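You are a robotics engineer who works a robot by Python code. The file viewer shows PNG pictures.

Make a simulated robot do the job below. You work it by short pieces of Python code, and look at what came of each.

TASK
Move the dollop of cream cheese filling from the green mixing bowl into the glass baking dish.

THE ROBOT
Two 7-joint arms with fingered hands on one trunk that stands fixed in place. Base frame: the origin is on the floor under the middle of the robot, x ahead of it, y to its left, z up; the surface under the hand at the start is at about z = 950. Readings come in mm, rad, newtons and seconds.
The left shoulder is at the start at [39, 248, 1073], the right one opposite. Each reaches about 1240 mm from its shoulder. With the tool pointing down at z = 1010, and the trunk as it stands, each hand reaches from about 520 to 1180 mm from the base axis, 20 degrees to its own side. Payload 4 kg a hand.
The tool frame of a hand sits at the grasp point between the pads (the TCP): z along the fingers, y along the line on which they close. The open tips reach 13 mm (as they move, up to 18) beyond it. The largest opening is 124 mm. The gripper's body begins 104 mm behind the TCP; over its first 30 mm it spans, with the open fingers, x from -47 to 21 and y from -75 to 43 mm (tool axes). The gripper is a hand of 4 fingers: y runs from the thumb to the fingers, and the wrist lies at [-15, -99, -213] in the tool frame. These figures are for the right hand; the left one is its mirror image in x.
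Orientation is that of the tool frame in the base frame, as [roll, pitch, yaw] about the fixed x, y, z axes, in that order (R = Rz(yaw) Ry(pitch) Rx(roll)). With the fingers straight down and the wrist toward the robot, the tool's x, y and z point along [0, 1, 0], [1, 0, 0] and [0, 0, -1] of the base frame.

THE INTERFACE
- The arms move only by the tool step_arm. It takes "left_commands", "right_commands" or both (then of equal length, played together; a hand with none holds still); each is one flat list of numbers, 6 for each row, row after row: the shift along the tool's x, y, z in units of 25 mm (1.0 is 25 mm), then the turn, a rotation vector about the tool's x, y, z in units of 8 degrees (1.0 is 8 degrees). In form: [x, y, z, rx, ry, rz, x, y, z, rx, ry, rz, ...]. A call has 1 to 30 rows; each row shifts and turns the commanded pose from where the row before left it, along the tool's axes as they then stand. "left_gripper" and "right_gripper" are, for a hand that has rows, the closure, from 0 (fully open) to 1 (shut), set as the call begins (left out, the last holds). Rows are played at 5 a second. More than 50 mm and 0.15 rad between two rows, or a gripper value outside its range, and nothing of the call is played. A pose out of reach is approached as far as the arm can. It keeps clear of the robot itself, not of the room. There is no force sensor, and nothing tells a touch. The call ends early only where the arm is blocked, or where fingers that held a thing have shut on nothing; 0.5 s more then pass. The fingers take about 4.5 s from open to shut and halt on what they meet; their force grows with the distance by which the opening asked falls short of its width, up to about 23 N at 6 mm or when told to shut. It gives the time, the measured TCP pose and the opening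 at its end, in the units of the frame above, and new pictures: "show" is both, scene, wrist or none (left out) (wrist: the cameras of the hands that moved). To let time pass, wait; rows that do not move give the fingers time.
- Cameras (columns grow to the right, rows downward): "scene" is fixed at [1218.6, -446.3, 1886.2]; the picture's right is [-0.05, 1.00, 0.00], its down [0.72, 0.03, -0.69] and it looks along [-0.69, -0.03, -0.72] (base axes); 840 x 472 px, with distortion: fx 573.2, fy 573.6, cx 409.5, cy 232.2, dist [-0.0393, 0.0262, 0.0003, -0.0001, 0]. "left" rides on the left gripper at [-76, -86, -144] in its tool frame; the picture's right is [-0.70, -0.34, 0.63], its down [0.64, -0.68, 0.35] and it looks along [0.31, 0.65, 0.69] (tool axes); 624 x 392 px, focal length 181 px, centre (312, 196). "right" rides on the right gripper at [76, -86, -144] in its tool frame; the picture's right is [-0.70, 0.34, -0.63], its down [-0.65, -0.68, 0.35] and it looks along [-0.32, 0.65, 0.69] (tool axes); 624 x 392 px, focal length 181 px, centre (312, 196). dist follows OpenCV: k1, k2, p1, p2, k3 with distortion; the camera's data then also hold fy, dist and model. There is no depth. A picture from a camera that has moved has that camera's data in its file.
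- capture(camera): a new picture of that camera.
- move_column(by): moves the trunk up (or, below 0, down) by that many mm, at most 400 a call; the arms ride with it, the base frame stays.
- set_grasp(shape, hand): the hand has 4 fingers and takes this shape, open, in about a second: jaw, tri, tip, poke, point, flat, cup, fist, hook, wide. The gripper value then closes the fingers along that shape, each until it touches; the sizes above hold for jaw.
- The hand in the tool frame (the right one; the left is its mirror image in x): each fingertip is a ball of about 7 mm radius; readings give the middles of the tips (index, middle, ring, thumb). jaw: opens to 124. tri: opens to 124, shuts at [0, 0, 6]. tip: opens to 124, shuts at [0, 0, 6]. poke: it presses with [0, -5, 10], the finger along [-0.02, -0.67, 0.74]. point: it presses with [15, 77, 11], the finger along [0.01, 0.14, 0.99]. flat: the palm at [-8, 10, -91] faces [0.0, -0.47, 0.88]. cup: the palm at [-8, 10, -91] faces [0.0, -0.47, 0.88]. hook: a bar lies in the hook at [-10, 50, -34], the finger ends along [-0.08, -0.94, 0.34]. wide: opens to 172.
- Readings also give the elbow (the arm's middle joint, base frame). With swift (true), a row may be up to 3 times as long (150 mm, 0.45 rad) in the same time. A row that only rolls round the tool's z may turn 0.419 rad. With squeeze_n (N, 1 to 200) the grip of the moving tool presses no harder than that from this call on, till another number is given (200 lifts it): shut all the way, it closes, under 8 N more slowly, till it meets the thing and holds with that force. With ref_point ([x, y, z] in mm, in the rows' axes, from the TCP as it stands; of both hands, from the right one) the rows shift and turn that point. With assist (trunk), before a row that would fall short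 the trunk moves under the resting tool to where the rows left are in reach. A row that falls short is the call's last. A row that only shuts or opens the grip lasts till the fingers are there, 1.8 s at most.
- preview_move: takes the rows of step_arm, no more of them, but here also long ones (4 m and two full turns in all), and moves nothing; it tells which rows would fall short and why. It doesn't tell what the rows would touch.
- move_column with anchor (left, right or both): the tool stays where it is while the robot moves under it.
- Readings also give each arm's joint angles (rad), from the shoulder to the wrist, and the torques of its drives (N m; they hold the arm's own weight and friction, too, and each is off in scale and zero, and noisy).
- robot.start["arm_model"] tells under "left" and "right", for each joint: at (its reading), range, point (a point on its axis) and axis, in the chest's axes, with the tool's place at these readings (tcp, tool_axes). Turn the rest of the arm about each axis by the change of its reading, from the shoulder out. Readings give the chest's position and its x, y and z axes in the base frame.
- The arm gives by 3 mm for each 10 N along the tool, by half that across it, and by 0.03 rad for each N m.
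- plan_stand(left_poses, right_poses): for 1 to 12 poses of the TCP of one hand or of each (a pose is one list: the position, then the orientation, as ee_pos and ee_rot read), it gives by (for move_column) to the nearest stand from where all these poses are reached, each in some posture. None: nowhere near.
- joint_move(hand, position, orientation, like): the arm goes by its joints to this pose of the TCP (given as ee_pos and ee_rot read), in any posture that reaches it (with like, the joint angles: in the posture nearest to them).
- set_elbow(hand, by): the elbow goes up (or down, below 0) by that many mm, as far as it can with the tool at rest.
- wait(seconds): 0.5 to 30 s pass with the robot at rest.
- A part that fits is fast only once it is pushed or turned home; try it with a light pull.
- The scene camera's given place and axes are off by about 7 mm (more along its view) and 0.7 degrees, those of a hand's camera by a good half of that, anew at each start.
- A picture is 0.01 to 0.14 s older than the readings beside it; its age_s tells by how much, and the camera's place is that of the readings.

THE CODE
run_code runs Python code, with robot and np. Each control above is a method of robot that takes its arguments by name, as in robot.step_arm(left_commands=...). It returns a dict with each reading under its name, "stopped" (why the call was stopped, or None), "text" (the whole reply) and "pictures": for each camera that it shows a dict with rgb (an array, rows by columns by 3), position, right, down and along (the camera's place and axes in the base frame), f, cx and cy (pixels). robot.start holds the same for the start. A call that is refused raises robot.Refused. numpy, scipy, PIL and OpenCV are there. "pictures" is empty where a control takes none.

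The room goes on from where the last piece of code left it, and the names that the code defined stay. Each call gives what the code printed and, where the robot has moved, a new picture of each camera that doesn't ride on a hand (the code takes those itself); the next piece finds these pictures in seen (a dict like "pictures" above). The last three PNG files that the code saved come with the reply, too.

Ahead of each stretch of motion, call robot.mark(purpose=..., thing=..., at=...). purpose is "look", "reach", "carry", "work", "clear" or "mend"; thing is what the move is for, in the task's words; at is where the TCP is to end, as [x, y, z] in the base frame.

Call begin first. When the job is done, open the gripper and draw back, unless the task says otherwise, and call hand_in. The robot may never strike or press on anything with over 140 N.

Request:
begin()

```text
The code runs in /workdir/runs/start0.
clock: 0.0
left_ee_pos: [677.0, -27.9, 1249.0]
left_ee_rot: [-3.14, -0.002, 1.57]
left_opening: 123.7
left_shape: jaw
left_fingertips: [[-8.9, 68.5, 4.5], [8.1, 68.7, 4.6], [26.0, 69.1, -0.1], [0.4, -69.1, 0.8]]
left_joint angles: [2.267, 0.438, -1.466, 1.712, 1.496, -1.644, 1.267]
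left_joint torques: [38.64, -2.68, 16.37, -8.08, -0.91, 0.41, -0.33]
left_elbow: [450.4, 438.4, 1334.1]
right_ee_pos: [447.6, -512.8, 1292.8]
right_ee_rot: [-3.14, -0.001, 1.567]
right_opening: 123.8
right_shape: jaw
right_fingertips: [[8.0, 69.1, 5.0], [-9.8, 69.3, 5.4], [-25.9, 69.6, -0.3], [0.8, -69.1, 0.7]]
right_joint angles: [1.838, 1.337, -0.618, 2.009, 1.653, -2.019, 0.634]
right_joint torques: [14.21, -4.7, 8.88, -5.79, -0.5, 0.51, 0.13]
right_elbow: [175.5, -746.8, 1120.6]
trunk travel left (down, up): [-236.0, 242.0]
chest position: [4.4, -2.5, 1077.1]
chest axes: [[0.9895, 0.0001, -0.1447], [0.0004, 1.0, 0.0031], [0.1447, -0.0032, 0.9895]]
at 0 s; pictures: scene
```

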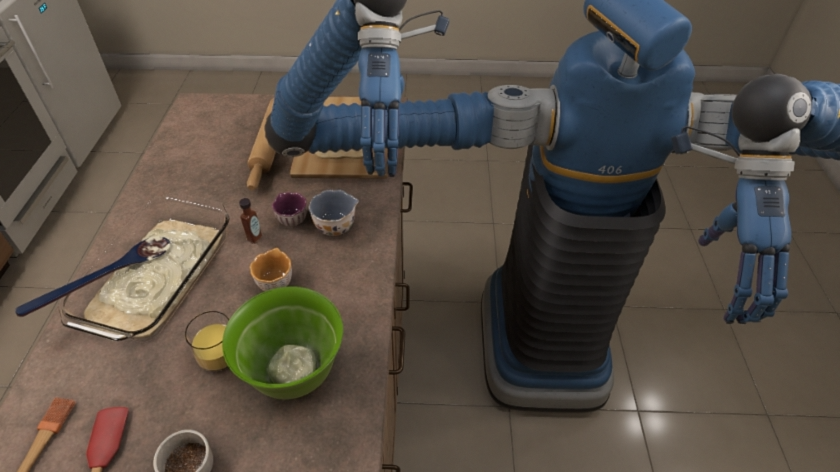

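```python
import numpy as np, cv2
from PIL import Image
print(robot.start.keys())
print(robot.start['text'])
print(robot.start['arm_model'])
pics={}
for c in ['scene','left','right']:
    r=robot.capture(camera=c)
    p=r['pictures'][c]; pics[c]=p
    print(c,{k:(v if k!='rgb' else v.shape) for k,v in p.items()})
im=Image.fromarray(pics['scene']['rgb'])
im.crop((0,150,420,472)).resize((1680,1288),Image.LANCZOS).save('a.png')
Image.fromarray(pics['left']['rgb']).resize((1248,784),Image.LANCZOS).save('l.png')
Image.fromarray(pics['right']['rgb']).resize((1248,784),Image.LANCZOS).save('r.png')
```

```text
dict_keys(['stopped', 'text', 'clock', 'left_ee_pos', 'left_ee_rot', 'left_opening', 'left_shape', 'left_fingertips', 'left_joint angles', 'left_joint torques', 'left_elbow', 'right_ee_pos', 'right_ee_rot', 'right_opening', 'right_shape', 'right_fingertips', 'right_joint angles', 'right_joint torques', 'right_elbow', 'trunk travel left (down, up)', 'chest position', 'chest axes', 'pictures', 'arm_model'])
clock: 0.0
left_ee_pos: [677.0, -27.9, 1249.0]
left_ee_rot: [-3.14, -0.002, 1.57]
left_opening: 123.7
left_shape: jaw
left_fingertips: [[-8.9, 68.5, 4.5], [8.1, 68.7, 4.6], [26.0, 69.1, -0.1], [0.4, -69.1, 0.8]]
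left_joint angles: [2.267, 0.438, -1.466, 1.712, 1.496, -1.644, 1.267]
left_joint torques: [38.64, -2.68, 16.37, -8.08, -0.91, 0.41, -0.33]
left_elbow: [450.4, 438.4, 1334.1]
right_ee_pos: [447.6, -512.8, 1292.8]
right_ee_rot: [-3.14, -0.001, 1.567]
right_opening: 123.8
right_shape: jaw
right_fingertips: [[8.0, 69.1, 5.0], [-9.8, 69.3, 5.4], [-25.9, 69.6, -0.3], [0.8, -69.1, 0.7]]
right_joint angles: [1.838, 1.337, -0.618, 2.009, 1.653, -2.019, 0.634]
right_joint torques: [14.21, -4.7, 8.88, -5.79, -0.5, 0.51, 0.13]
right_elbow: [175.5, -746.8, 1120.6]
trunk travel left (down, up): [-236.0, 242.0]
chest position: [4.4, -2.5, 1077.1]
chest axes: [[0.9895, 0.0001, -0.1447], [0.0004, 1.0, 0.0031], [0.1447, -0.0032, 0.9895]]
{'left': {'at': [2.26666, 0.43878, -1.4666, 1.71182, 1.49592, -1.64427, 1.26693], 'range': [[-1.15192, 2.96706], [-0.40143, 2.56563], [-2.56563, 2.56563], [0.03491, 2.51327], [-2.86234, 2.86234], [-2.00713, 2.00713], [-3.00197, 3.00197]], 'point': [[35.2, 166.1, 1.0], [35.3, 251.4, 0.7], [143.3, 317.9, 91.5], [404.7, 440.3, 316.3], [455.0, 305.1, 380.6], [505.9, -5.1, 468.5], [545.1, -5.3, 429.9]], 'axis': [[-0.0005, -1.0, 0.0031], [-0.6443, 0.0027, 0.7647], [-0.6925, -0.4264, -0.582], [0.6746, -0.0967, -0.7318], [-0.1559, 0.9504, -0.2693], [-0.669, -0.3021, -0.679], [-0.7133, 0.0044, 0.7008]], 'slides': [False, False, False, False, False, False, False], 'tcp': [635.4, -21.3, 272.3], 'tool_axes': [[0.001, 1.0, -0.0053], [0.989, -0.0002, 0.1479], [0.1479, -0.0054, -0.989]]}, 'right': {'at': [1.83783, 1.33692, -0.61854, 2.00905, 1.65248, -2.02004, 0.63303], 'range': [[-1.15192, 2.96706], [-0.40143, 2.56563], [-2.56563, 2.56563], [0.03491, 2.51327], [-2.86234, 2.86234], [-2.00713, 2.00713], [-3.00197, 3.00197]], 'point': [[35.1, -159.4, 2.0], [35.0, -244.7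, 2.3], [69.8, -396.4, 12.4], [162.8, -745.5, 70.3], [205.9, -693.1, 212.9], [271.1, -517.8, 480.4], [310.4, -518.1, 441.9]], 'axis': [[-0.0005, -1.0, 0.0031], [0.268, -0.0031, -0.9634], [0.2228, -0.9727, 0.0651], [-0.919, -0.1873, 0.3469], [0.1999, 0.537, 0.8196], [0.4135, -0.8046, 0.4262], [0.7133, -0.0047, -0.7008]], 'slides': [False, False, False, False, False, False, False], 'tcp': [400.7, -504.0, 284.1], 'tool_axes': [[0.0014, 1.0, -0.0052], [0.989, -0.0006, 0.1479], [0.1479, -0.0054, -0.989]]}}
scene {'position': array([1218.6, -446.3, 1886.2]), 'right': array([-0.0477,  0.9989,  0.    ]), 'down': array([ 0.7189,  0.0343, -0.6942]), 'along': array([-0.6935, -0.0331, -0.7197]), 'f': 573.2, 'cx': 409.5, 'cy': 232.2, 'fy': 573.6, 'dist': array([-0.0393,  0.0262,  0.0003, -0.0001,  0.    ]), 'model': 'radial', 'age_s': 0.092, 'rgb': (472, 840, 3)}
left {'position': array([ 592.6, -106.4, 1394.2]), 'right': array([-0.3387, -0.6948, -0.6346]), 'down': array([-0.6816,  0.6461, -0.3436]), 'along': array([ 0.6486,  0.3161, -0.6924]), 'f': 180.6, 'cx': 312.0, 'cy': 196.0, 'age_s': 0.032, 'rgb': (392, 624, 3)}
right {'position': array([ 362.3, -435.3, 1437.7]), 'right': array([ 0.337 , -0.6968,  0.6331]), 'down': array([-0.6827, -0.6439, -0.3453]), 'along': array([ 0.6483, -0.3159, -0.6927]), 'f': 180.6, 'cx': 312.0, 'cy': 196.0, 'age_s': 0.053, 'rgb': (392, 624, 3)}
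at 0 s; pictures: a.png, l.png, r.png
```

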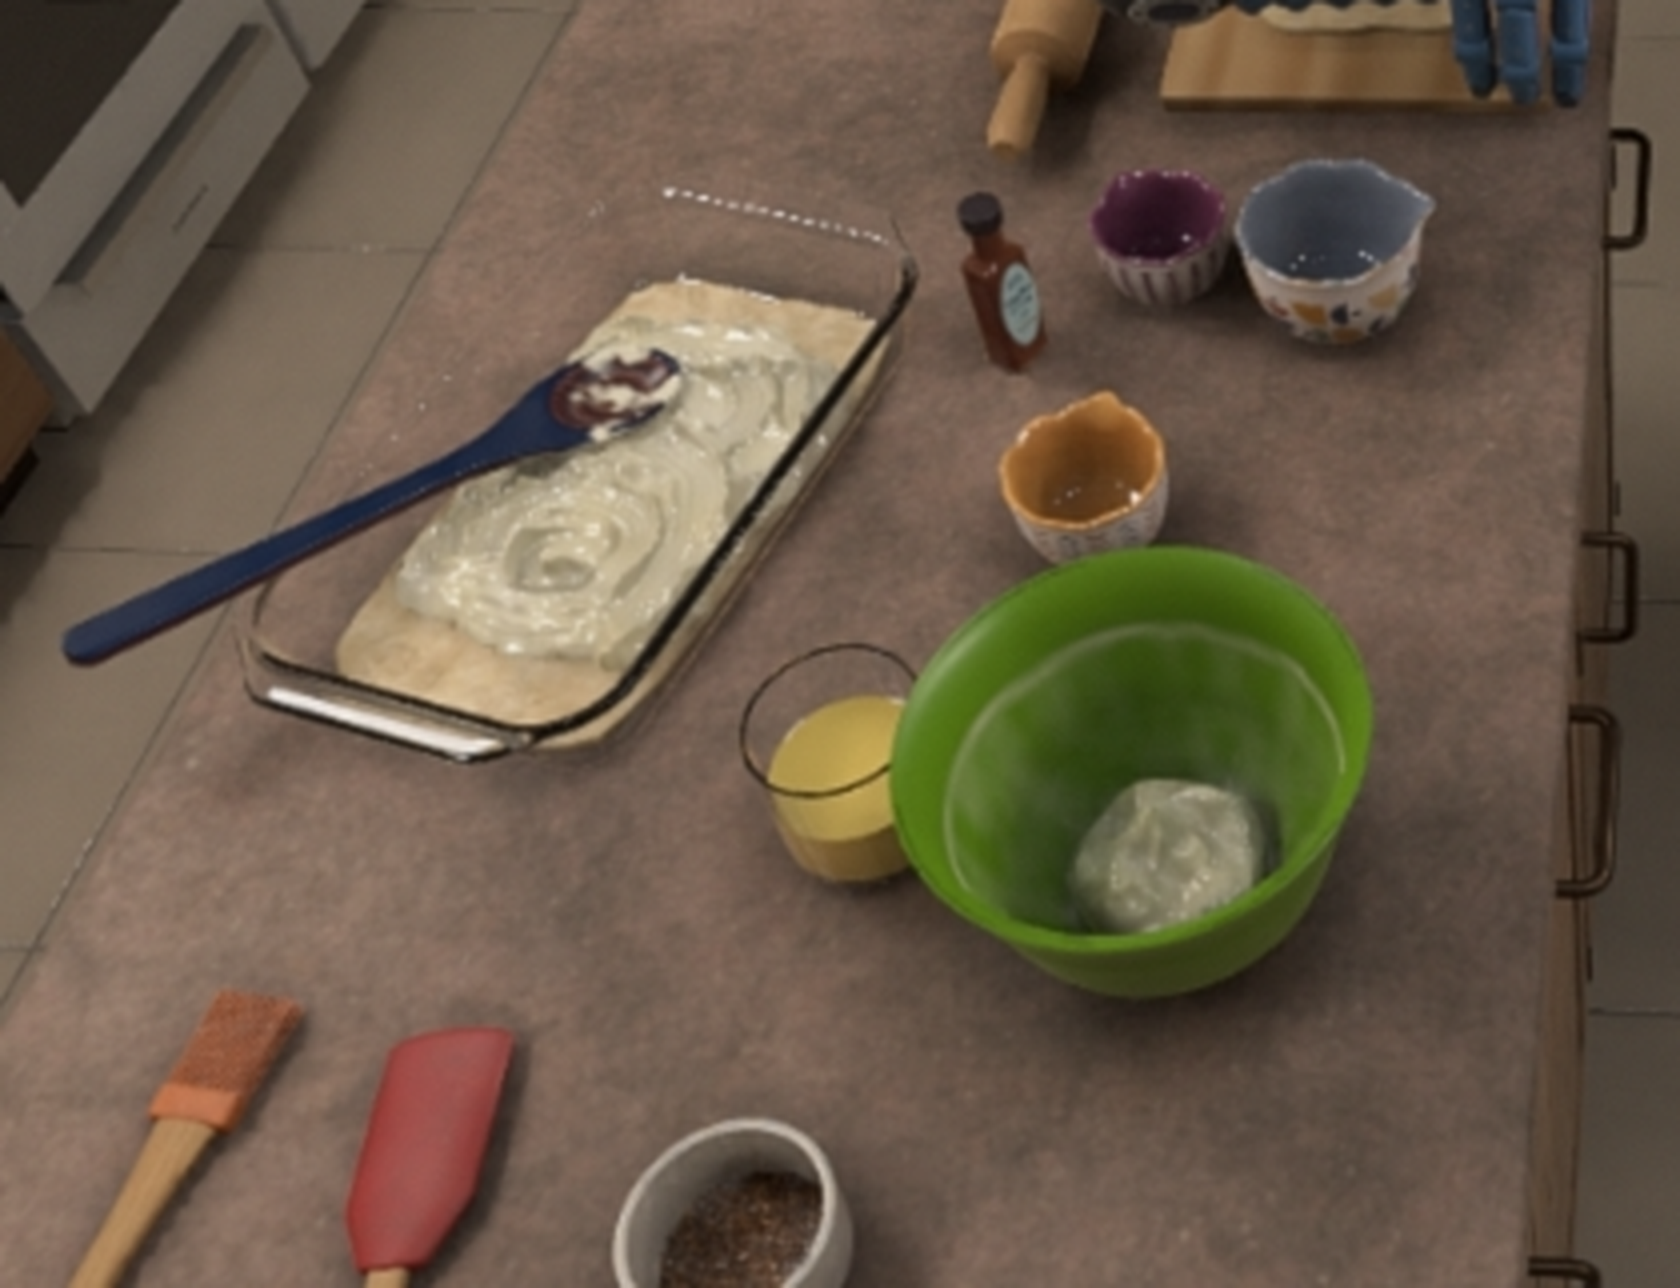

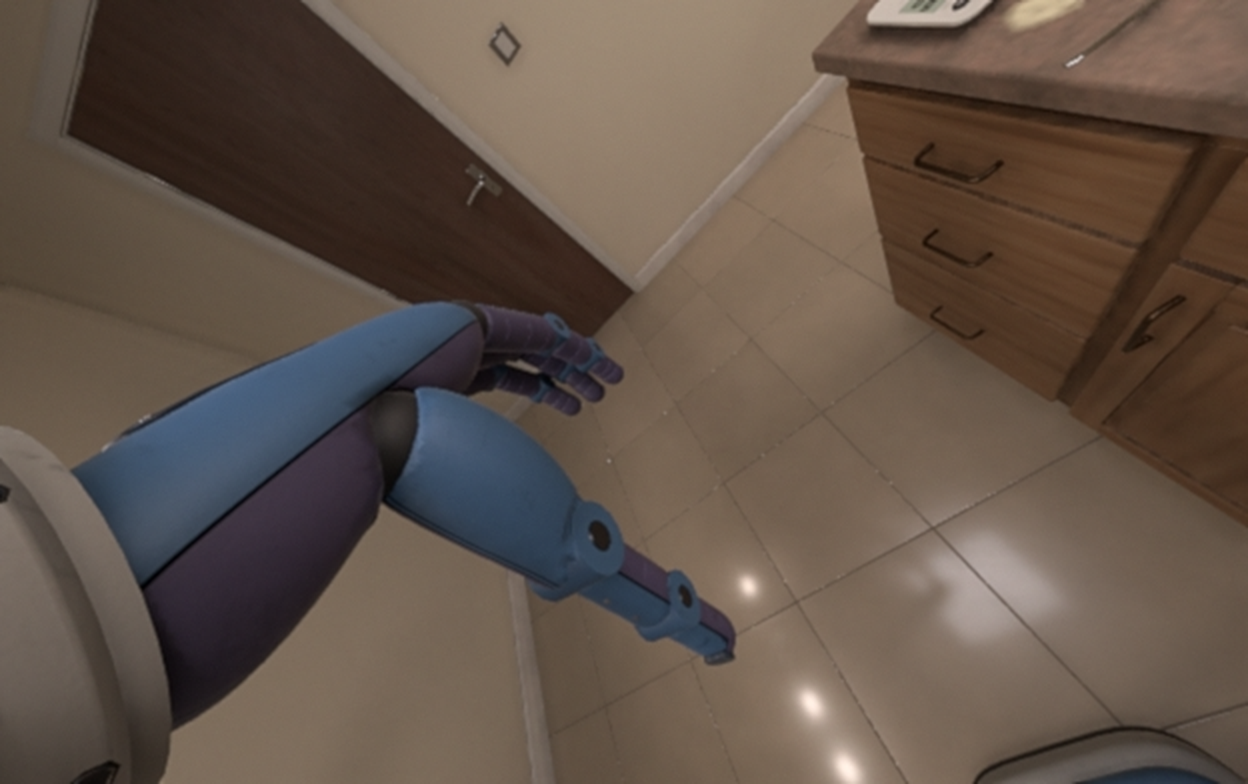

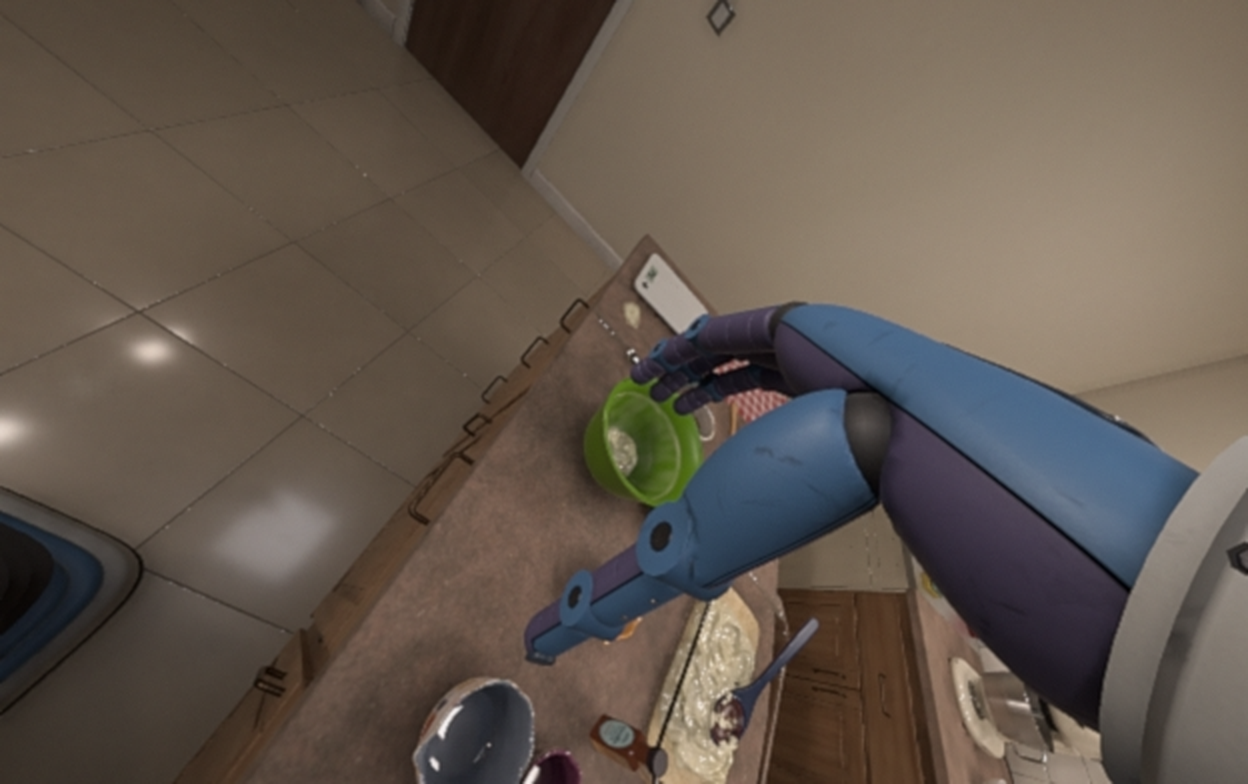

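```python
from scipy.spatial.transform import Rotation as Rot
def ray(p,u,v):
    if 'dist' in p:
        K=np.array([[p['f'],0,p['cx']],[0,p.get('fy',p['f']),p['cy']],[0,0,1]])
        x,y=cv2.undistortPoints(np.array([[[u,v]]],float),K,np.array(p['dist']))[0,0]
    else:
        x,y=(u-p['cx'])/p['f'],(v-p['cy'])/p['f']
    d=x*np.array(p['right'])+y*np.array(p['down'])+np.array(p['along'])
    return np.array(p['position'],float),d/np.linalg.norm(d)
def onz(p,u,v,z):
    o,d=ray(p,u,v); return o+d*(z-o[2])/d[2]
def proj(p,P):
    P=np.atleast_2d(np.array(P,float))-p['position']
    x=P@p['right'];y=P@p['down'];z=P@p['along']
    x=x/z;y=y/z
    if 'dist' in p:
        k1,k2,p1,p2,k3=p['dist'];r2=x*x+y*y
        f=1+k1*r2+k2*r2**2+k3*r2**3
        x,y=x*f+2*p1*x*y+p2*(r2+2*x*x),y*f+p1*(r2+2*y*y)+2*p2*x*y
    return np.c_[p['f']*x+p['cx'],p.get('fy',p['f'])*y+p['cy']]
def tri(*rs):
    A=np.zeros((3,3));b=np.zeros(3)
    for o,d in rs:
        M=np.eye(3)-np.outer(d,d);A+=M;b+=M@o
    P=np.linalg.solve(A,b)
    return P,[np.linalg.norm(np.cross(P-o,d)) for o,d in rs]
def crop(p,box,s,name,grid=10):
    im=Image.fromarray(p['rgb']).crop(box); im=im.resize((im.width*s,im.height*s),Image.BICUBIC)
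    a=np.array(im)
    if grid:
        for u in range((box[0]//grid+1)*grid,box[2],grid):
            X=int((u-box[0]+.5)*s); cv2.line(a,(X,0),(X,10),(255,255,0),1); cv2.putText(a,str(u),(X-12,22),0,.4,(255,255,0),1)
        for v in range((box[1]//grid+1)*grid,box[3],grid):
            Y=int((v-box[1]+.5)*s); cv2.line(a,(0,Y),(10,Y),(255,255,0),1); cv2.putText(a,str(v),(12,Y+4),0,.4,(255,255,0),1)
    if name: Image.fromarray(a).save(name)
    return a
S=pics['scene'];Rr=pics['right']
np.set_printoptions(precision=1,suppress=True)
print('dollop',tri(ray(S,292.5,363),ray(Rr,311,225)))
print('bottle cap',tri(ray(S,245,202.5),ray(Rr,329.5,381)))
print('spoon end',tri(ray(S,18,311),ray(Rr,406,311.5)))
for n,(u,v) in dict(edge1=(403,180),edge2=(381,465),far1=(178,94),left=(0,405),dishA=(85,315),dishB=(150,334),dishC=(219,230),dishD=(165,220),glass=(213,360)).items(): print(n,onz(S,u,v,950))
crop(S,(180,270,360,410),8,'a.png')
crop(Rr,(280,180,370,270),12,'r.png')
```

```text
dollop (array([ 685.4, -683.6,  985.2]), [np.float64(1.6063330787207823), np.float64(1.6063330787206975)])
bottle cap (array([ 355. , -834.2, 1062. ]), [np.float64(0.8550027383910352), np.float64(0.8550027383910482)])
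spoon end (array([  632.4, -1198.6,  1030.5]), [np.float64(1.592574483273023), np.float64(1.5925744832729325)])
edge1 [ 137.1 -514.1  950. ]
edge2 [ 847.4 -510.7  950. ]
far1 [ -223.  -1207.2   950. ]
left [  777.  -1196.2   950. ]
dishA [  578.3 -1130.    950. ]
dishB [ 615.9 -981.8  950. ]
dishC [ 330.2 -924.9  950. ]
dishD [  304.1 -1060.8   950. ]
glass [ 666.6 -841.9  950. ]
at 0 s; pictures: a.png, r.png
```

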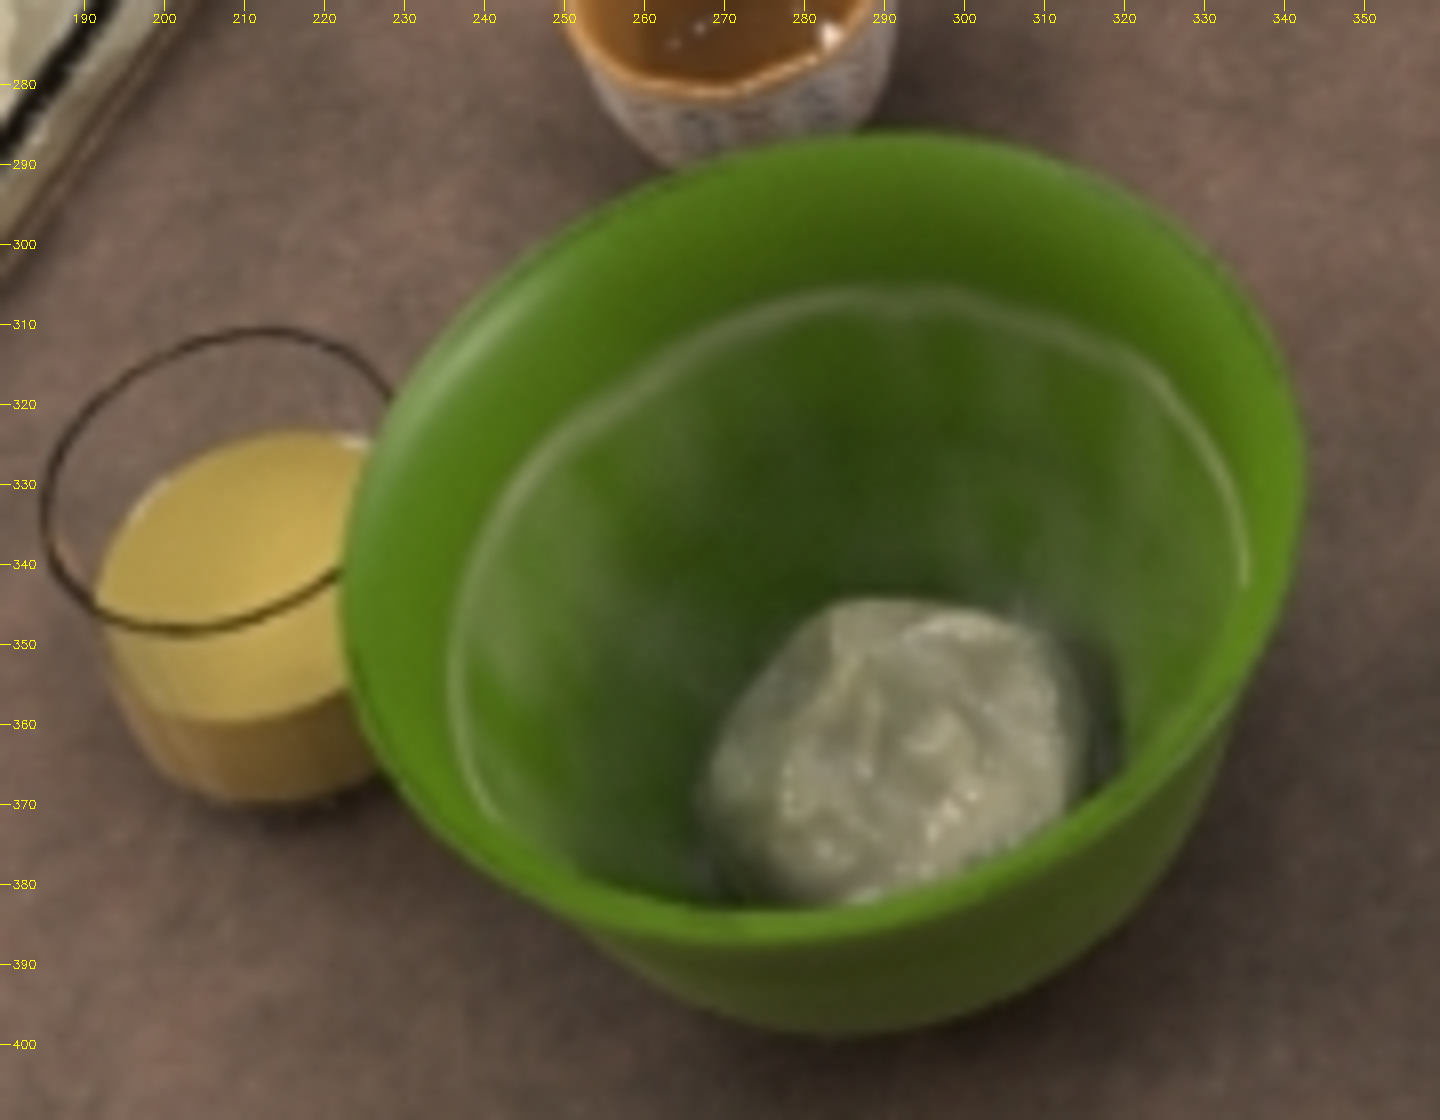

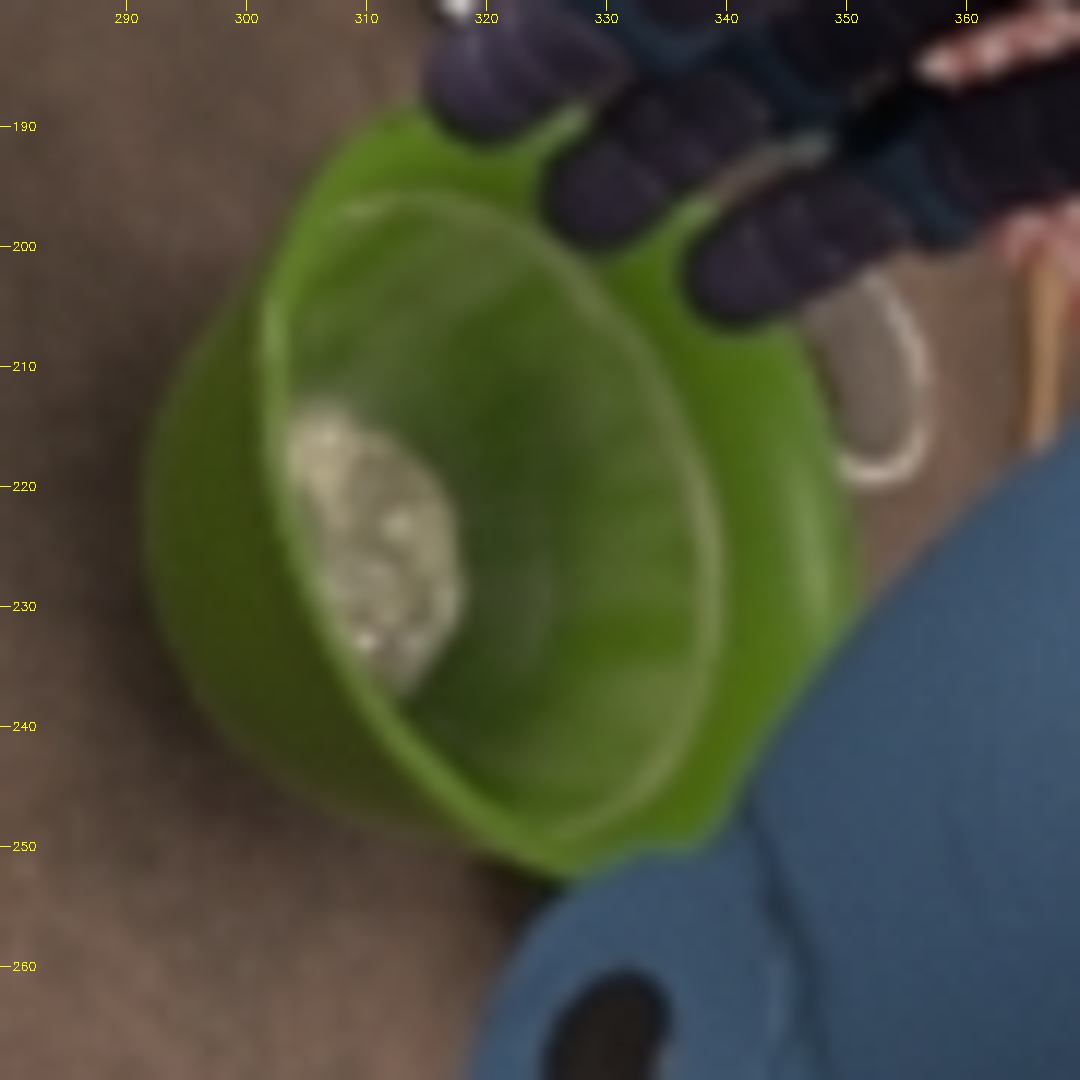

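```python
from scipy.optimize import least_squares
def px(box,s,pts): return [(box[0]+x/s-.5,box[1]+y/s-.5) for x,y in pts]
rimS=px((180,270),8,[(900,130),(760,146),(620,200),(480,300),(390,410),(345,530),(340,610),(365,720),(450,840),(570,915),(750,945),(900,925),(1050,865),(1180,765),(1280,600),(1306,470),(1285,350),(1200,235),(1060,155)])
rimR=px((280,180),12,[(400,110),(330,170),(280,250),(256,340),(262,480),(300,620),(370,740),(470,840),(560,878),(810,350),(845,450),(857,550)])
def res(q):
    r=[]
    for p,pts in((S,rimS),(Rr,rimR)):
        for u,v in pts:
            P=onz(p,u,v,q[2]); r.append(np.hypot(P[0]-q[0],P[1]-q[1])-q[3])
    return r
f=least_squares(res,[690,-690,1070,110]);print(f.x,f.fun)
dS=px((180,270),8,[(850,600),(950,600),(1040,625),(1085,700),(1075,790),(830,905),(740,860),(700,780),(740,690),(790,630)])
for z in (965,975,985):
    print(z,[onz(S,u,v,z)[:2] for u,v in dS])
dR=px((280,180),12,[(290,420),(330,402),(400,440),(450,510),(467,590),(440,660),(400,700)])
for z in (965,975,985):
    print(z,[onz(Rr,u,v,z)[:2] for u,v in dR])
def Rm(rpy): return Rot.from_euler('xyz',rpy).as_matrix()
st=robot.start
box=(340,130,420,190)
a=crop(S,box,12,None)
tips=np.array(st['right_ee_pos'])+np.array(st['right_fingertips'])@Rm(st['right_ee_rot']).T
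for u,v in proj(S,tips): cv2.circle(a,(int((u-box[0]+.5)*12),int((v-box[1]+.5)*12)),45,(255,0,0),2)
Image.fromarray(a).save('a.png')
box=(240,150,400,350)
a=crop(Rr,box,6,None)
for (u,v),t in zip(proj(Rr,tips),tips): cv2.circle(a,(int((u-box[0]+.5)*6),int((v-box[1]+.5)*6)),int(6*7*180/((t-Rr['position'])@Rr['along'])),(255,0,0),2)
Image.fromarray(a).save('r.png')
crop(S,(0,180,260,350),6,'l.png');
```

```text
[ 681.4 -685.2 1072.8  102.1] [-0.1  0.  -0.6 -0.7  0.2  0.2 -0.2 -0.3 -0.1  0.5 -0.2 -0.7 -1.  -1.4
 -2.8 -2.  -0.8 -0.7 -0.2  0.9  0.   1.4  2.4  1.9  2.3  1.2  0.2 -2.6
  3.   1.8 -1.6]
965 [array([ 635.3, -707.4]), array([ 634.1, -683.9]), array([ 639.8, -661.5]), array([ 659.4, -647.8]), array([ 682.9, -646.3]), array([ 714.7, -696.4]), array([ 704.6, -718.9]), array([ 684.8, -732.4]), array([ 660.8, -728.2]), array([ 644.2, -719.9])]
975 [array([ 641.6, -704.6]), array([ 640.4, -681.3]), array([ 646.1, -659.2]), array([ 665.5, -645.6]), array([ 688.7, -644.1]), array([ 720.2, -693.6]), array([ 710.1, -715.9]), array([ 690.6, -729.2]), array([ 666.9, -725.2]), array([ 650.4, -716.9])]
985 [array([ 648. , -701.8]), array([ 646.8, -678.7]), array([ 652.4, -656.9]), array([ 671.5, -643.4]), array([ 694.6, -641.9]), array([ 725.6, -690.9]), array([ 715.7, -713. ]), array([ 696.4, -726.1]), array([ 672.9, -722.1]), array([ 656.6, -714. ])]
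965 [array([ 713.6, -653.6]), array([ 728.1, -662.6]), array([ 734.6, -689.1]), array([ 727.1, -714.3]), array([ 708.6, -730.2]), array([ 683.3, -730.4]), array([ 664.3, -722.9])]
975 [array([ 706.2, -649. ]), array([ 720.3, -657.8]), array([ 726.7, -683.7]), array([ 719.3, -708.4]), array([ 701.3, -724. ]), array([ 676.6, -724.1]), array([ 657.9, -716.8])]
985 [array([ 698.7, -644.4]), array([ 712.6, -653. ]), array([ 718.8, -678.3]), array([ 711.6, -702.5]), array([ 694. , -717.7]), array([ 669.8, -717.9]), array([ 651.5, -710.7])]
at 0 s; pictures: a.png, r.png, l.png
```

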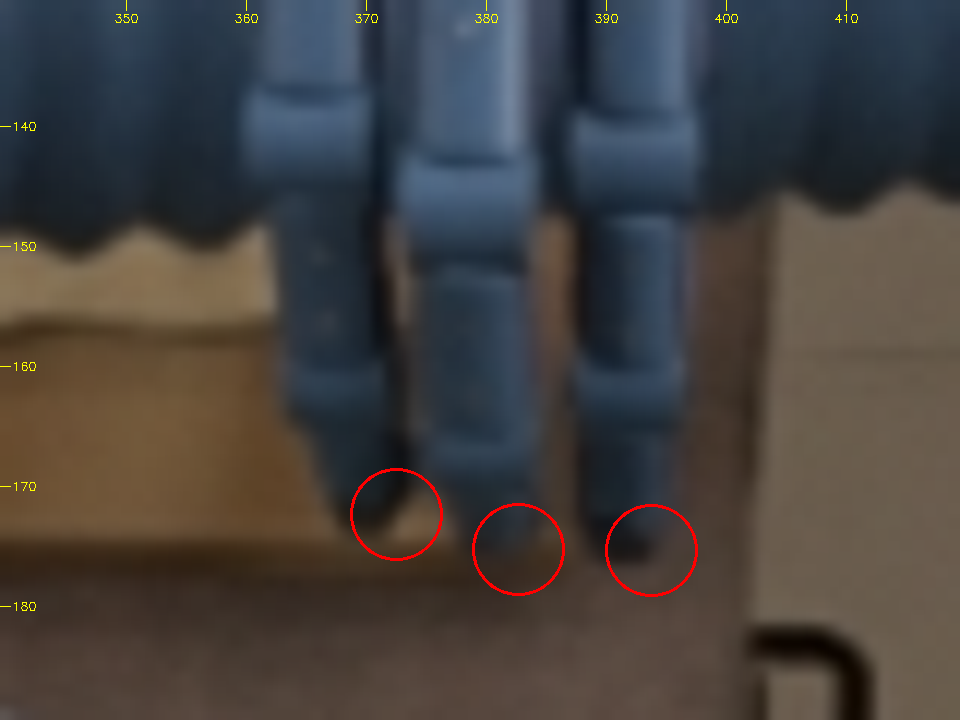

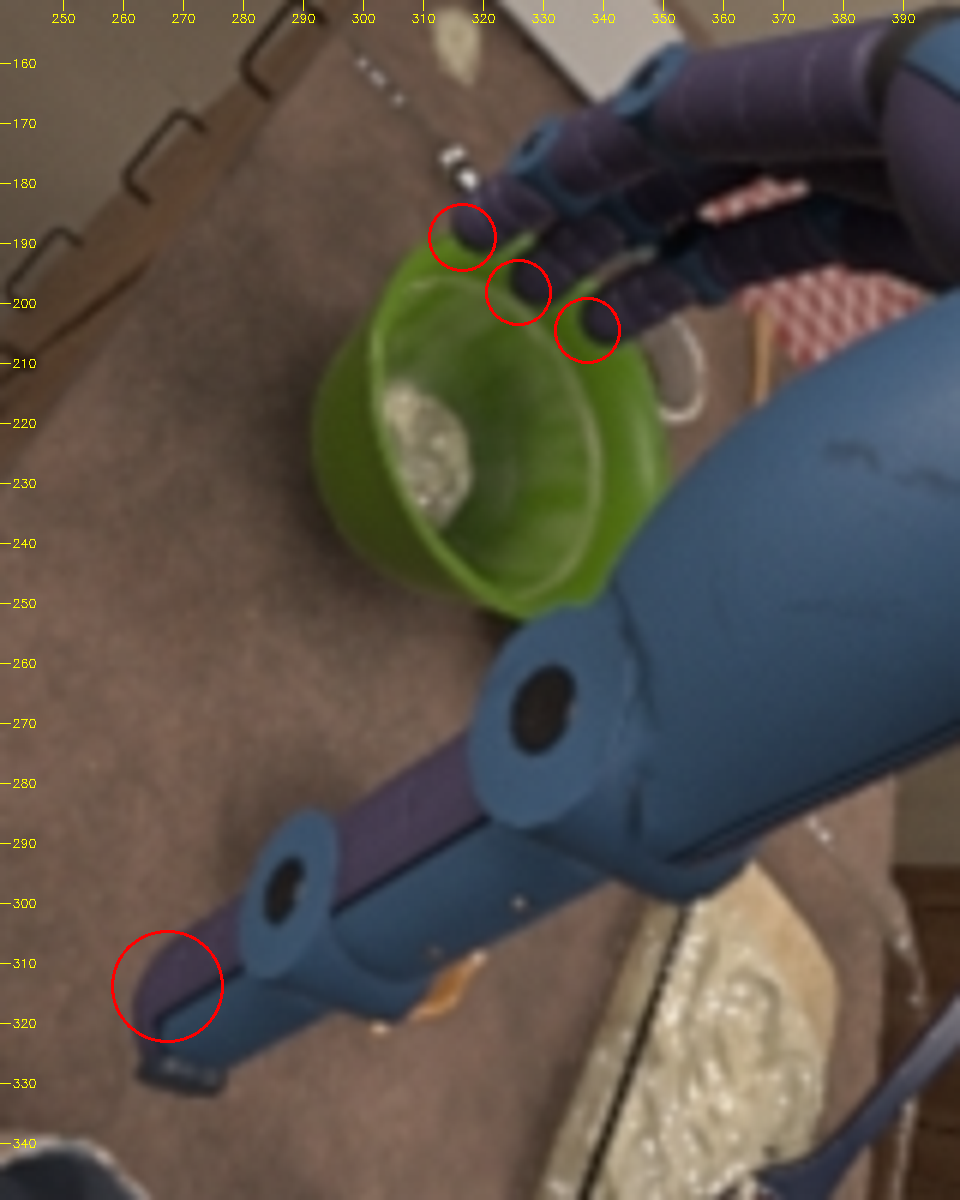

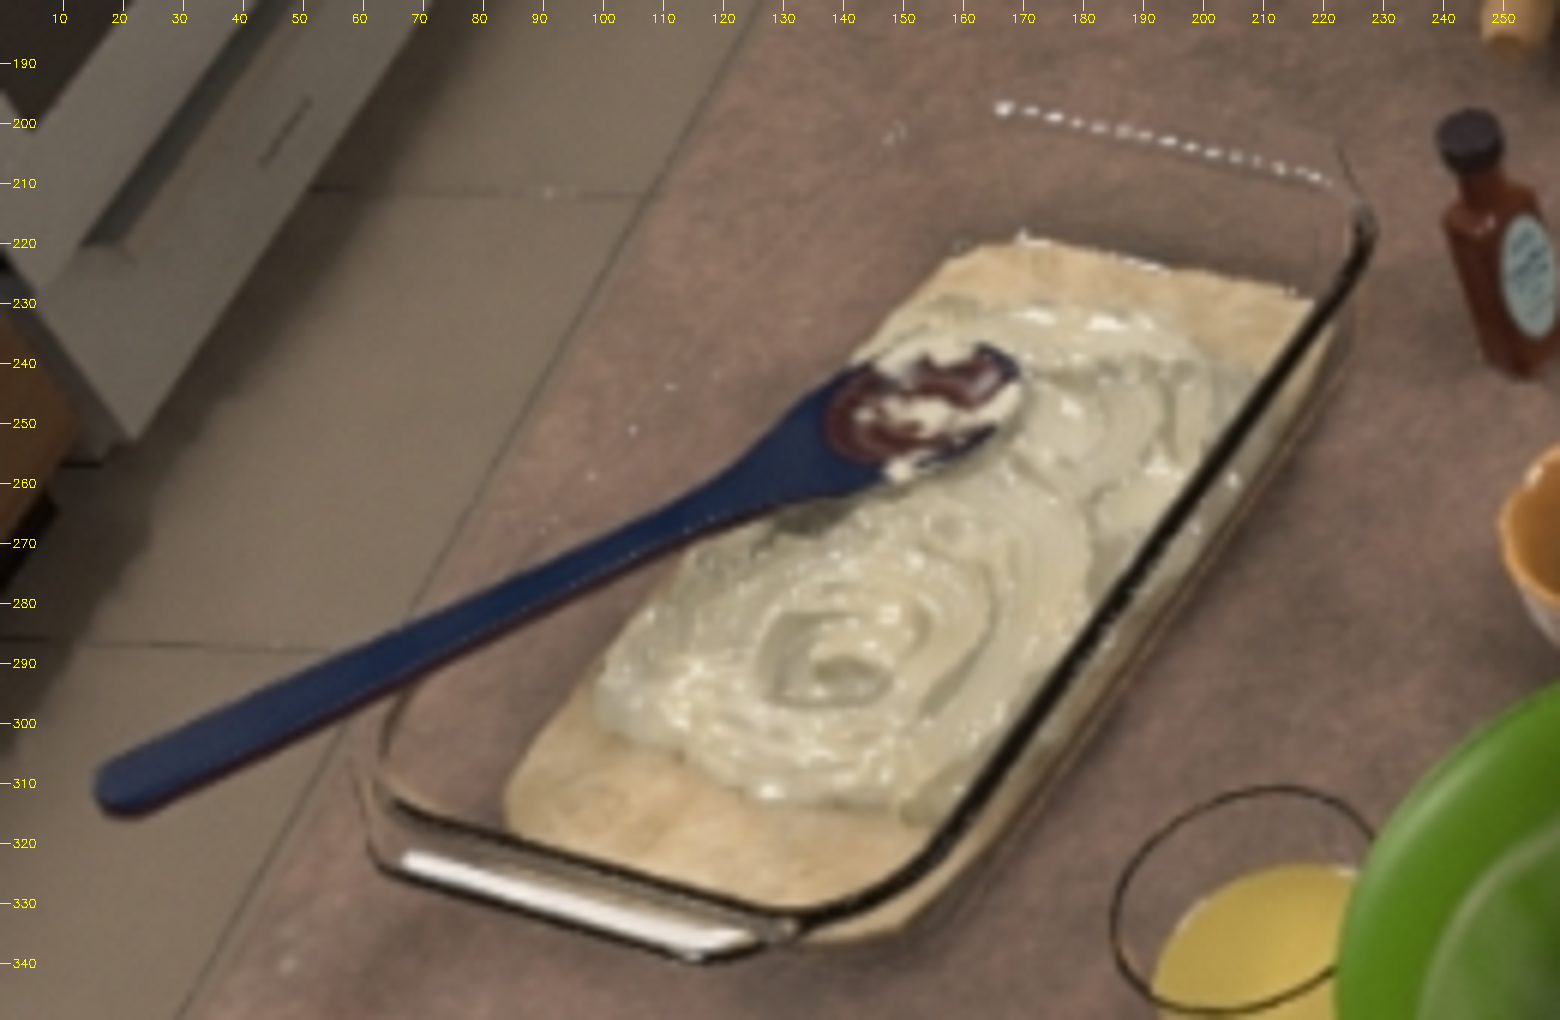

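```python
def Rdown(th): return Rm([np.pi,0,np.pi/2+np.radians(th)])
def rows_from(P0,R0,poses):
    out=[]
    for P,R in poses:
        out+=list(R0.T@(P-P0)/25)+list(np.degrees(Rot.from_matrix(R0.T@R).as_rotvec())/8)
        P0,R0=P,R
    return [float(x) for x in out]
def bez(ctrl,R0,R1,n):
    ctrl=np.array(ctrl,float)
    def B(t):
        c=ctrl.copy()
        while len(c)>1: c=c[:-1]*(1-t)+c[1:]*t
        return c[0]
    ts=np.linspace(0,1,400);pts=np.array([B(t) for t in ts]);L=np.r_[0,np.cumsum(np.linalg.norm(np.diff(pts,axis=0),axis=1))]
    rv=Rot.from_matrix(R0.T@R1).as_rotvec();out=[]
    for i in range(1,n+1):
        s=i/n;s=s*s*(3-2*s)
        out.append((B(np.interp(s*L[-1],L,ts)) if L[-1]>1e-6 else ctrl[0],R0@Rot.from_rotvec(rv*s).as_matrix()))
    return out
cP=np.array(st['right_ee_pos']);cR=Rm(st['right_ee_rot'])
for z in (970,980): print(z,[(n,onz(S,u,v,z)) for n,(u,v) in dict(swirl=(140,290),spoontip=(169,241),spoonside=(152,258),mid=(155,272)).items()])
print('rim',[onz(S,u,v,1005) for u,v in [(64,312),(130,332),(155,322),(227,218),(165,198),(68,292)]])
p1=bez([cP,[600,-625,1280],[683,-685,1230],[683,-685,1130]],cR,Rdown(-30),12)
p2=bez([p1[-1][0],[683,-685,968]],Rdown(-30),Rdown(-30),4)
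p3=bez([p2[-1][0],[683,-685,1150]],Rdown(-30),Rdown(-30),3)+bez([[683,-685,1150],[540,-990,1150]],Rdown(-30),Rdown(-25),5)+bez([[540,-990,1150],[540,-990,990]],Rdown(-25),Rdown(-25),3)
print(robot.preview_move(right_commands=rows_from(cP,cR,p1+p2+p3))['text'])
```

```text
970 [('swirl', array([  525.2, -1029.4,   970. ])), ('spoontip', array([  387.8, -1016.1,   970. ])), ('spoonside', array([  438.6, -1035.9,   970. ])), ('mid', array([  476.7, -1015.5,   970. ]))]
980 [('swirl', array([  532.8, -1023. ,   980. ])), ('spoontip', array([  396.9, -1009.9,   980. ])), ('spoonside', array([  447.2, -1029.5,   980. ])), ('mid', array([  484.8, -1009.3,   980. ]))]
rim [array([  611.2, -1133.3,  1005. ]), array([ 649. , -989.1, 1005. ]), array([ 624.7, -950.5, 1005. ]), array([ 345.3, -889.3, 1005. ]), array([  287.8, -1049.3,  1005. ]), array([  563.8, -1147.8,  1005. ])]
every row is in reach
right fingertips at the last pose, as now bent (base frame): [[606.0, -1010.0, 988.0], [599.0, -1025.0, 988.0], [593.0, -1041.0, 993.0], [477.0, -959.0, 992.0]]
at 0 s; pictures: scene
```

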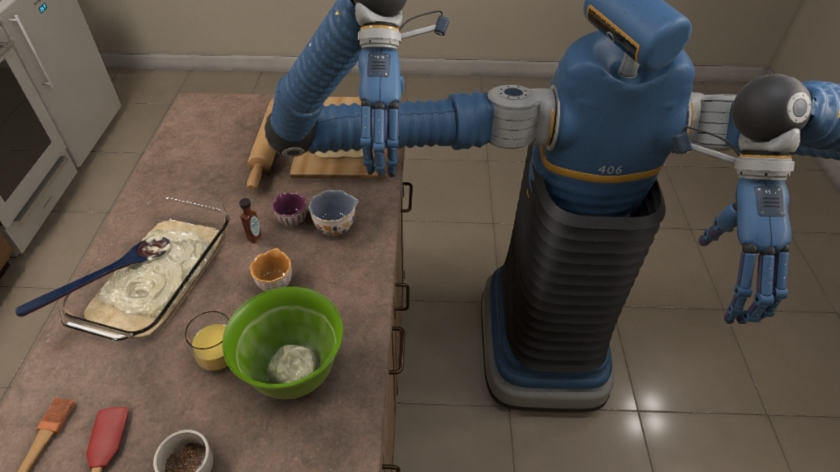

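```python
AM=st['arm_model']['right']
def fk(q,rd):
    C=np.array(rd['chest axes']).T;c=np.array(rd['chest position'])
    R=np.eye(3);t=np.zeros(3);pts=[];axs=[]
    for i in range(7):
        p=np.array(AM['point'][i]);a=np.array(AM['axis'][i]);a=a/np.linalg.norm(a)
        pts.append(C@(R@p+t)+c);axs.append(C@R@a)
        Ri=Rot.from_rotvec(a*(q[i]-AM['at'][i])).as_matrix()
        t=R@(p-Ri@p)+t;R=R@Ri
    return C@(R@np.array(AM['tcp'])+t)+c, C@R@np.array(AM['tool_axes']).T,np.array(pts),np.array(axs)
rng=np.array(AM['range'])
def ik(q,P,R,rd):
    q=np.array(q,float)
    for k in range(60):
        p,r,pts,axs=fk(q,rd)
        e=np.r_[(P-p)/1000,Rot.from_matrix(R@r.T).as_rotvec()]
        if np.linalg.norm(e)<1e-4:break
        J=np.r_[np.cross(axs,(p-pts)/1000).T,axs.T]
        dq=np.linalg.pinv(J)@e; q=q+dq*min(1,.03/np.abs(dq).max())
    return q
q=np.array(st['right_joint angles']);print(fk(q,st)[0],fk(q,st)[2][3])
for P,R in p1+p2+p3:
    q=ik(q,P,R,st);print(P,'elbow',fk(q,st)[2][3],np.round(q,2).tolist())
```

```text
[ 441.8 -507.2 1299. ] [ 175.3 -748.2 1120.8]
[ 453.4 -517.1 1292.3] elbow [ 171.8 -749.5 1117.5] [1.82, 1.35, -0.63, 1.99, 1.63, -2.0, 0.62]
[ 469.5 -528.9 1290.7] elbow [ 175.2 -748.6 1116.4] [1.81, 1.34, -0.64, 1.96, 1.59, -1.99, 0.6]
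[ 493.7 -546.7 1287.5] elbow [ 181.1 -747.1 1114.9] [1.8, 1.33, -0.66, 1.92, 1.53, -1.98, 0.58]
[ 523.9 -568.9 1282. ] elbow [ 189.3 -744.9 1113. ] [1.79, 1.32, -0.69, 1.86, 1.45, -1.96, 0.56]
[ 557.9 -593.8 1273.4] elbow [ 199.2 -742.  1110.7] [1.77, 1.3, -0.71, 1.8, 1.37, -1.94, 0.54]
[ 593.1 -619.5 1260.2] elbow [ 209.4 -738.8 1107.6] [1.75, 1.28, -0.74, 1.73, 1.3, -1.9, 0.53]
[ 626.5 -643.9 1241.3] elbow [ 217.9 -736.1 1103. ] [1.73, 1.27, -0.77, 1.67, 1.23, -1.86, 0.53]
[ 654.3 -664.2 1215.7] elbow [ 221.9 -734.9 1096.4] [1.7, 1.26, -0.79, 1.63, 1.17, -1.81, 0.54]
[ 672.6 -677.5 1185.5] elbow [ 219.2 -736.2 1088.3] [1.65, 1.27, -0.81, 1.61, 1.14, -1.76, 0.58]
[ 680.8 -683.4 1157.1] elbow [ 211.6 -739.1 1081. ] [1.61, 1.29, -0.83, 1.62, 1.12, -1.72, 0.63]
[ 682.9 -684.9 1137.2] elbow [ 204.2 -741.7 1076.5] [1.58, 1.3, -0.84, 1.64, 1.11, -1.7, 0.67]
[ 683. -685. 1130.] elbow [ 201.1 -742.7 1075. ] [1.57, 1.31, -0.84, 1.65, 1.11, -1.69, 0.68]
[ 683.  -685.  1104.7] elbow [ 188.6 -746.7 1070.4] [1.53, 1.34, -0.85, 1.68, 1.11, -1.64, 0.7]
[ 683. -685. 1049.] elbow [ 163.8 -753.3 1063.4] [1.45, 1.39, -0.89, 1.73, 1.12, -1.54, 0.75]
[ 683.  -685.   993.3] elbow [ 144.5 -757.6 1059.3] [1.37, 1.43, -0.92, 1.76, 1.11, -1.43, 0.8]
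[ 683. -685.  968.] elbow [ 137.6 -758.9 1057.8] [1.34, 1.44, -0.94, 1.77, 1.1, -1.39, 0.82]
[ 683.  -685.  1015.2] elbow [ 151.4 -756.1 1060.7] [1.4, 1.41, -0.91, 1.75, 1.11, -1.47, 0.78]
[ 683.  -685.  1102.8] elbow [ 187.9 -746.9 1069.7] [1.52, 1.34, -0.85, 1.68, 1.11, -1.64, 0.7]
[ 683. -685. 1150.] elbow [ 211.8 -739.1 1079. ] [1.6, 1.29, -0.83, 1.63, 1.1, -1.73, 0.66]
[ 668.1 -716.7 1150. ] elbow [ 190.5 -746.1 1080.2] [1.59, 1.33, -0.82, 1.61, 1.12, -1.7, 0.61]
[ 632.7 -792.4 1150. ] elbow [ 145.9 -757.4 1084.2] [1.57, 1.42, -0.81, 1.53, 1.18, -1.63, 0.46]
[ 590.3 -882.6 1150. ] elbow [ 109.1 -763.6 1089.2] [1.57, 1.49, -0.8, 1.41, 1.24, -1.57, 0.27]
[ 554.9 -958.3 1150. ] elbow [  96.6 -765.  1092.1] [1.58, 1.52, -0.79, 1.26, 1.27, -1.55, 0.09]
[ 540. -990. 1150.] elbow [  97.4 -764.9 1093.1] [1.6, 1.51, -0.78, 1.18, 1.26, -1.55, 0.01]
[ 540.  -990.  1108.5] elbow [  67.5 -767.4 1093. ] [1.52, 1.58, -0.83, 1.24, 1.35, -1.44, 0.04]
[ 540.  -990.  1031.5] elbow [  28.2 -767.8 1098.4] [1.42, 1.66, -0.97, 1.31, 1.46, -1.24, 0.08]
[ 540. -990.  990.] elbow [  15.4 -767.2 1101.1] [1.39, 1.69, -1.04, 1.33, 1.5, -1.14, 0.09]
at 0 s; pictures: none, as the robot has not moved
```

```python
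def brief(r):
    print({k:r[k] for k in ['stopped','clock','right_ee_pos','right_ee_rot','right_opening','right_fingertips','right_elbow','right_joint angles','right_joint torques','chest position'] if k in r})
robot.mark(purpose='reach',thing='dollop of cream cheese filling',at=[683,-685,1130])
r=robot.set_elbow(hand='right',by=160);brief(r)
log=[]
if r['right_elbow'][2]>1220:
    cP=np.array(r['right_ee_pos']);cR=Rm(r['right_ee_rot'])
    p1=bez([cP,[600,-625,1280],[683,-685,1230],[683,-685,1130]],cR,Rdown(-30),13)
    r=robot.step_arm(right_commands=rows_from(cP,cR,p1),right_gripper=0.15,show='both');brief(r)
    cP,cR=p1[-1];log.append(r)
    crop(r['pictures']['right'],(0,0,624,392),2,'r.png',grid=50)
    crop(r['pictures']['right'],(160,180,340,340),7,'a.png')
```

```text
{'stopped': None, 'clock': 3.5, 'right_ee_pos': [448.0, -512.4, 1292.9], 'right_ee_rot': [-3.14, -0.001, 1.567], 'right_opening': 123.8, 'right_fingertips': [[8.0, 69.1, 5.0], [-9.8, 69.3, 5.4], [-25.9, 69.6, -0.3], [0.8, -69.1, 0.7]], 'right_elbow': [86.8, -758.7, 1180.4], 'right_joint angles': [2.948, 1.417, -1.871, 2.009, 1.772, -1.791, 0.6], 'right_joint torques': [9.51, -38.43, 10.99, -7.65, -0.66, 0.54, 0.1], 'chest position': [4.0, -2.5, 1077.4]}
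at 4 s; pictures: scene
```

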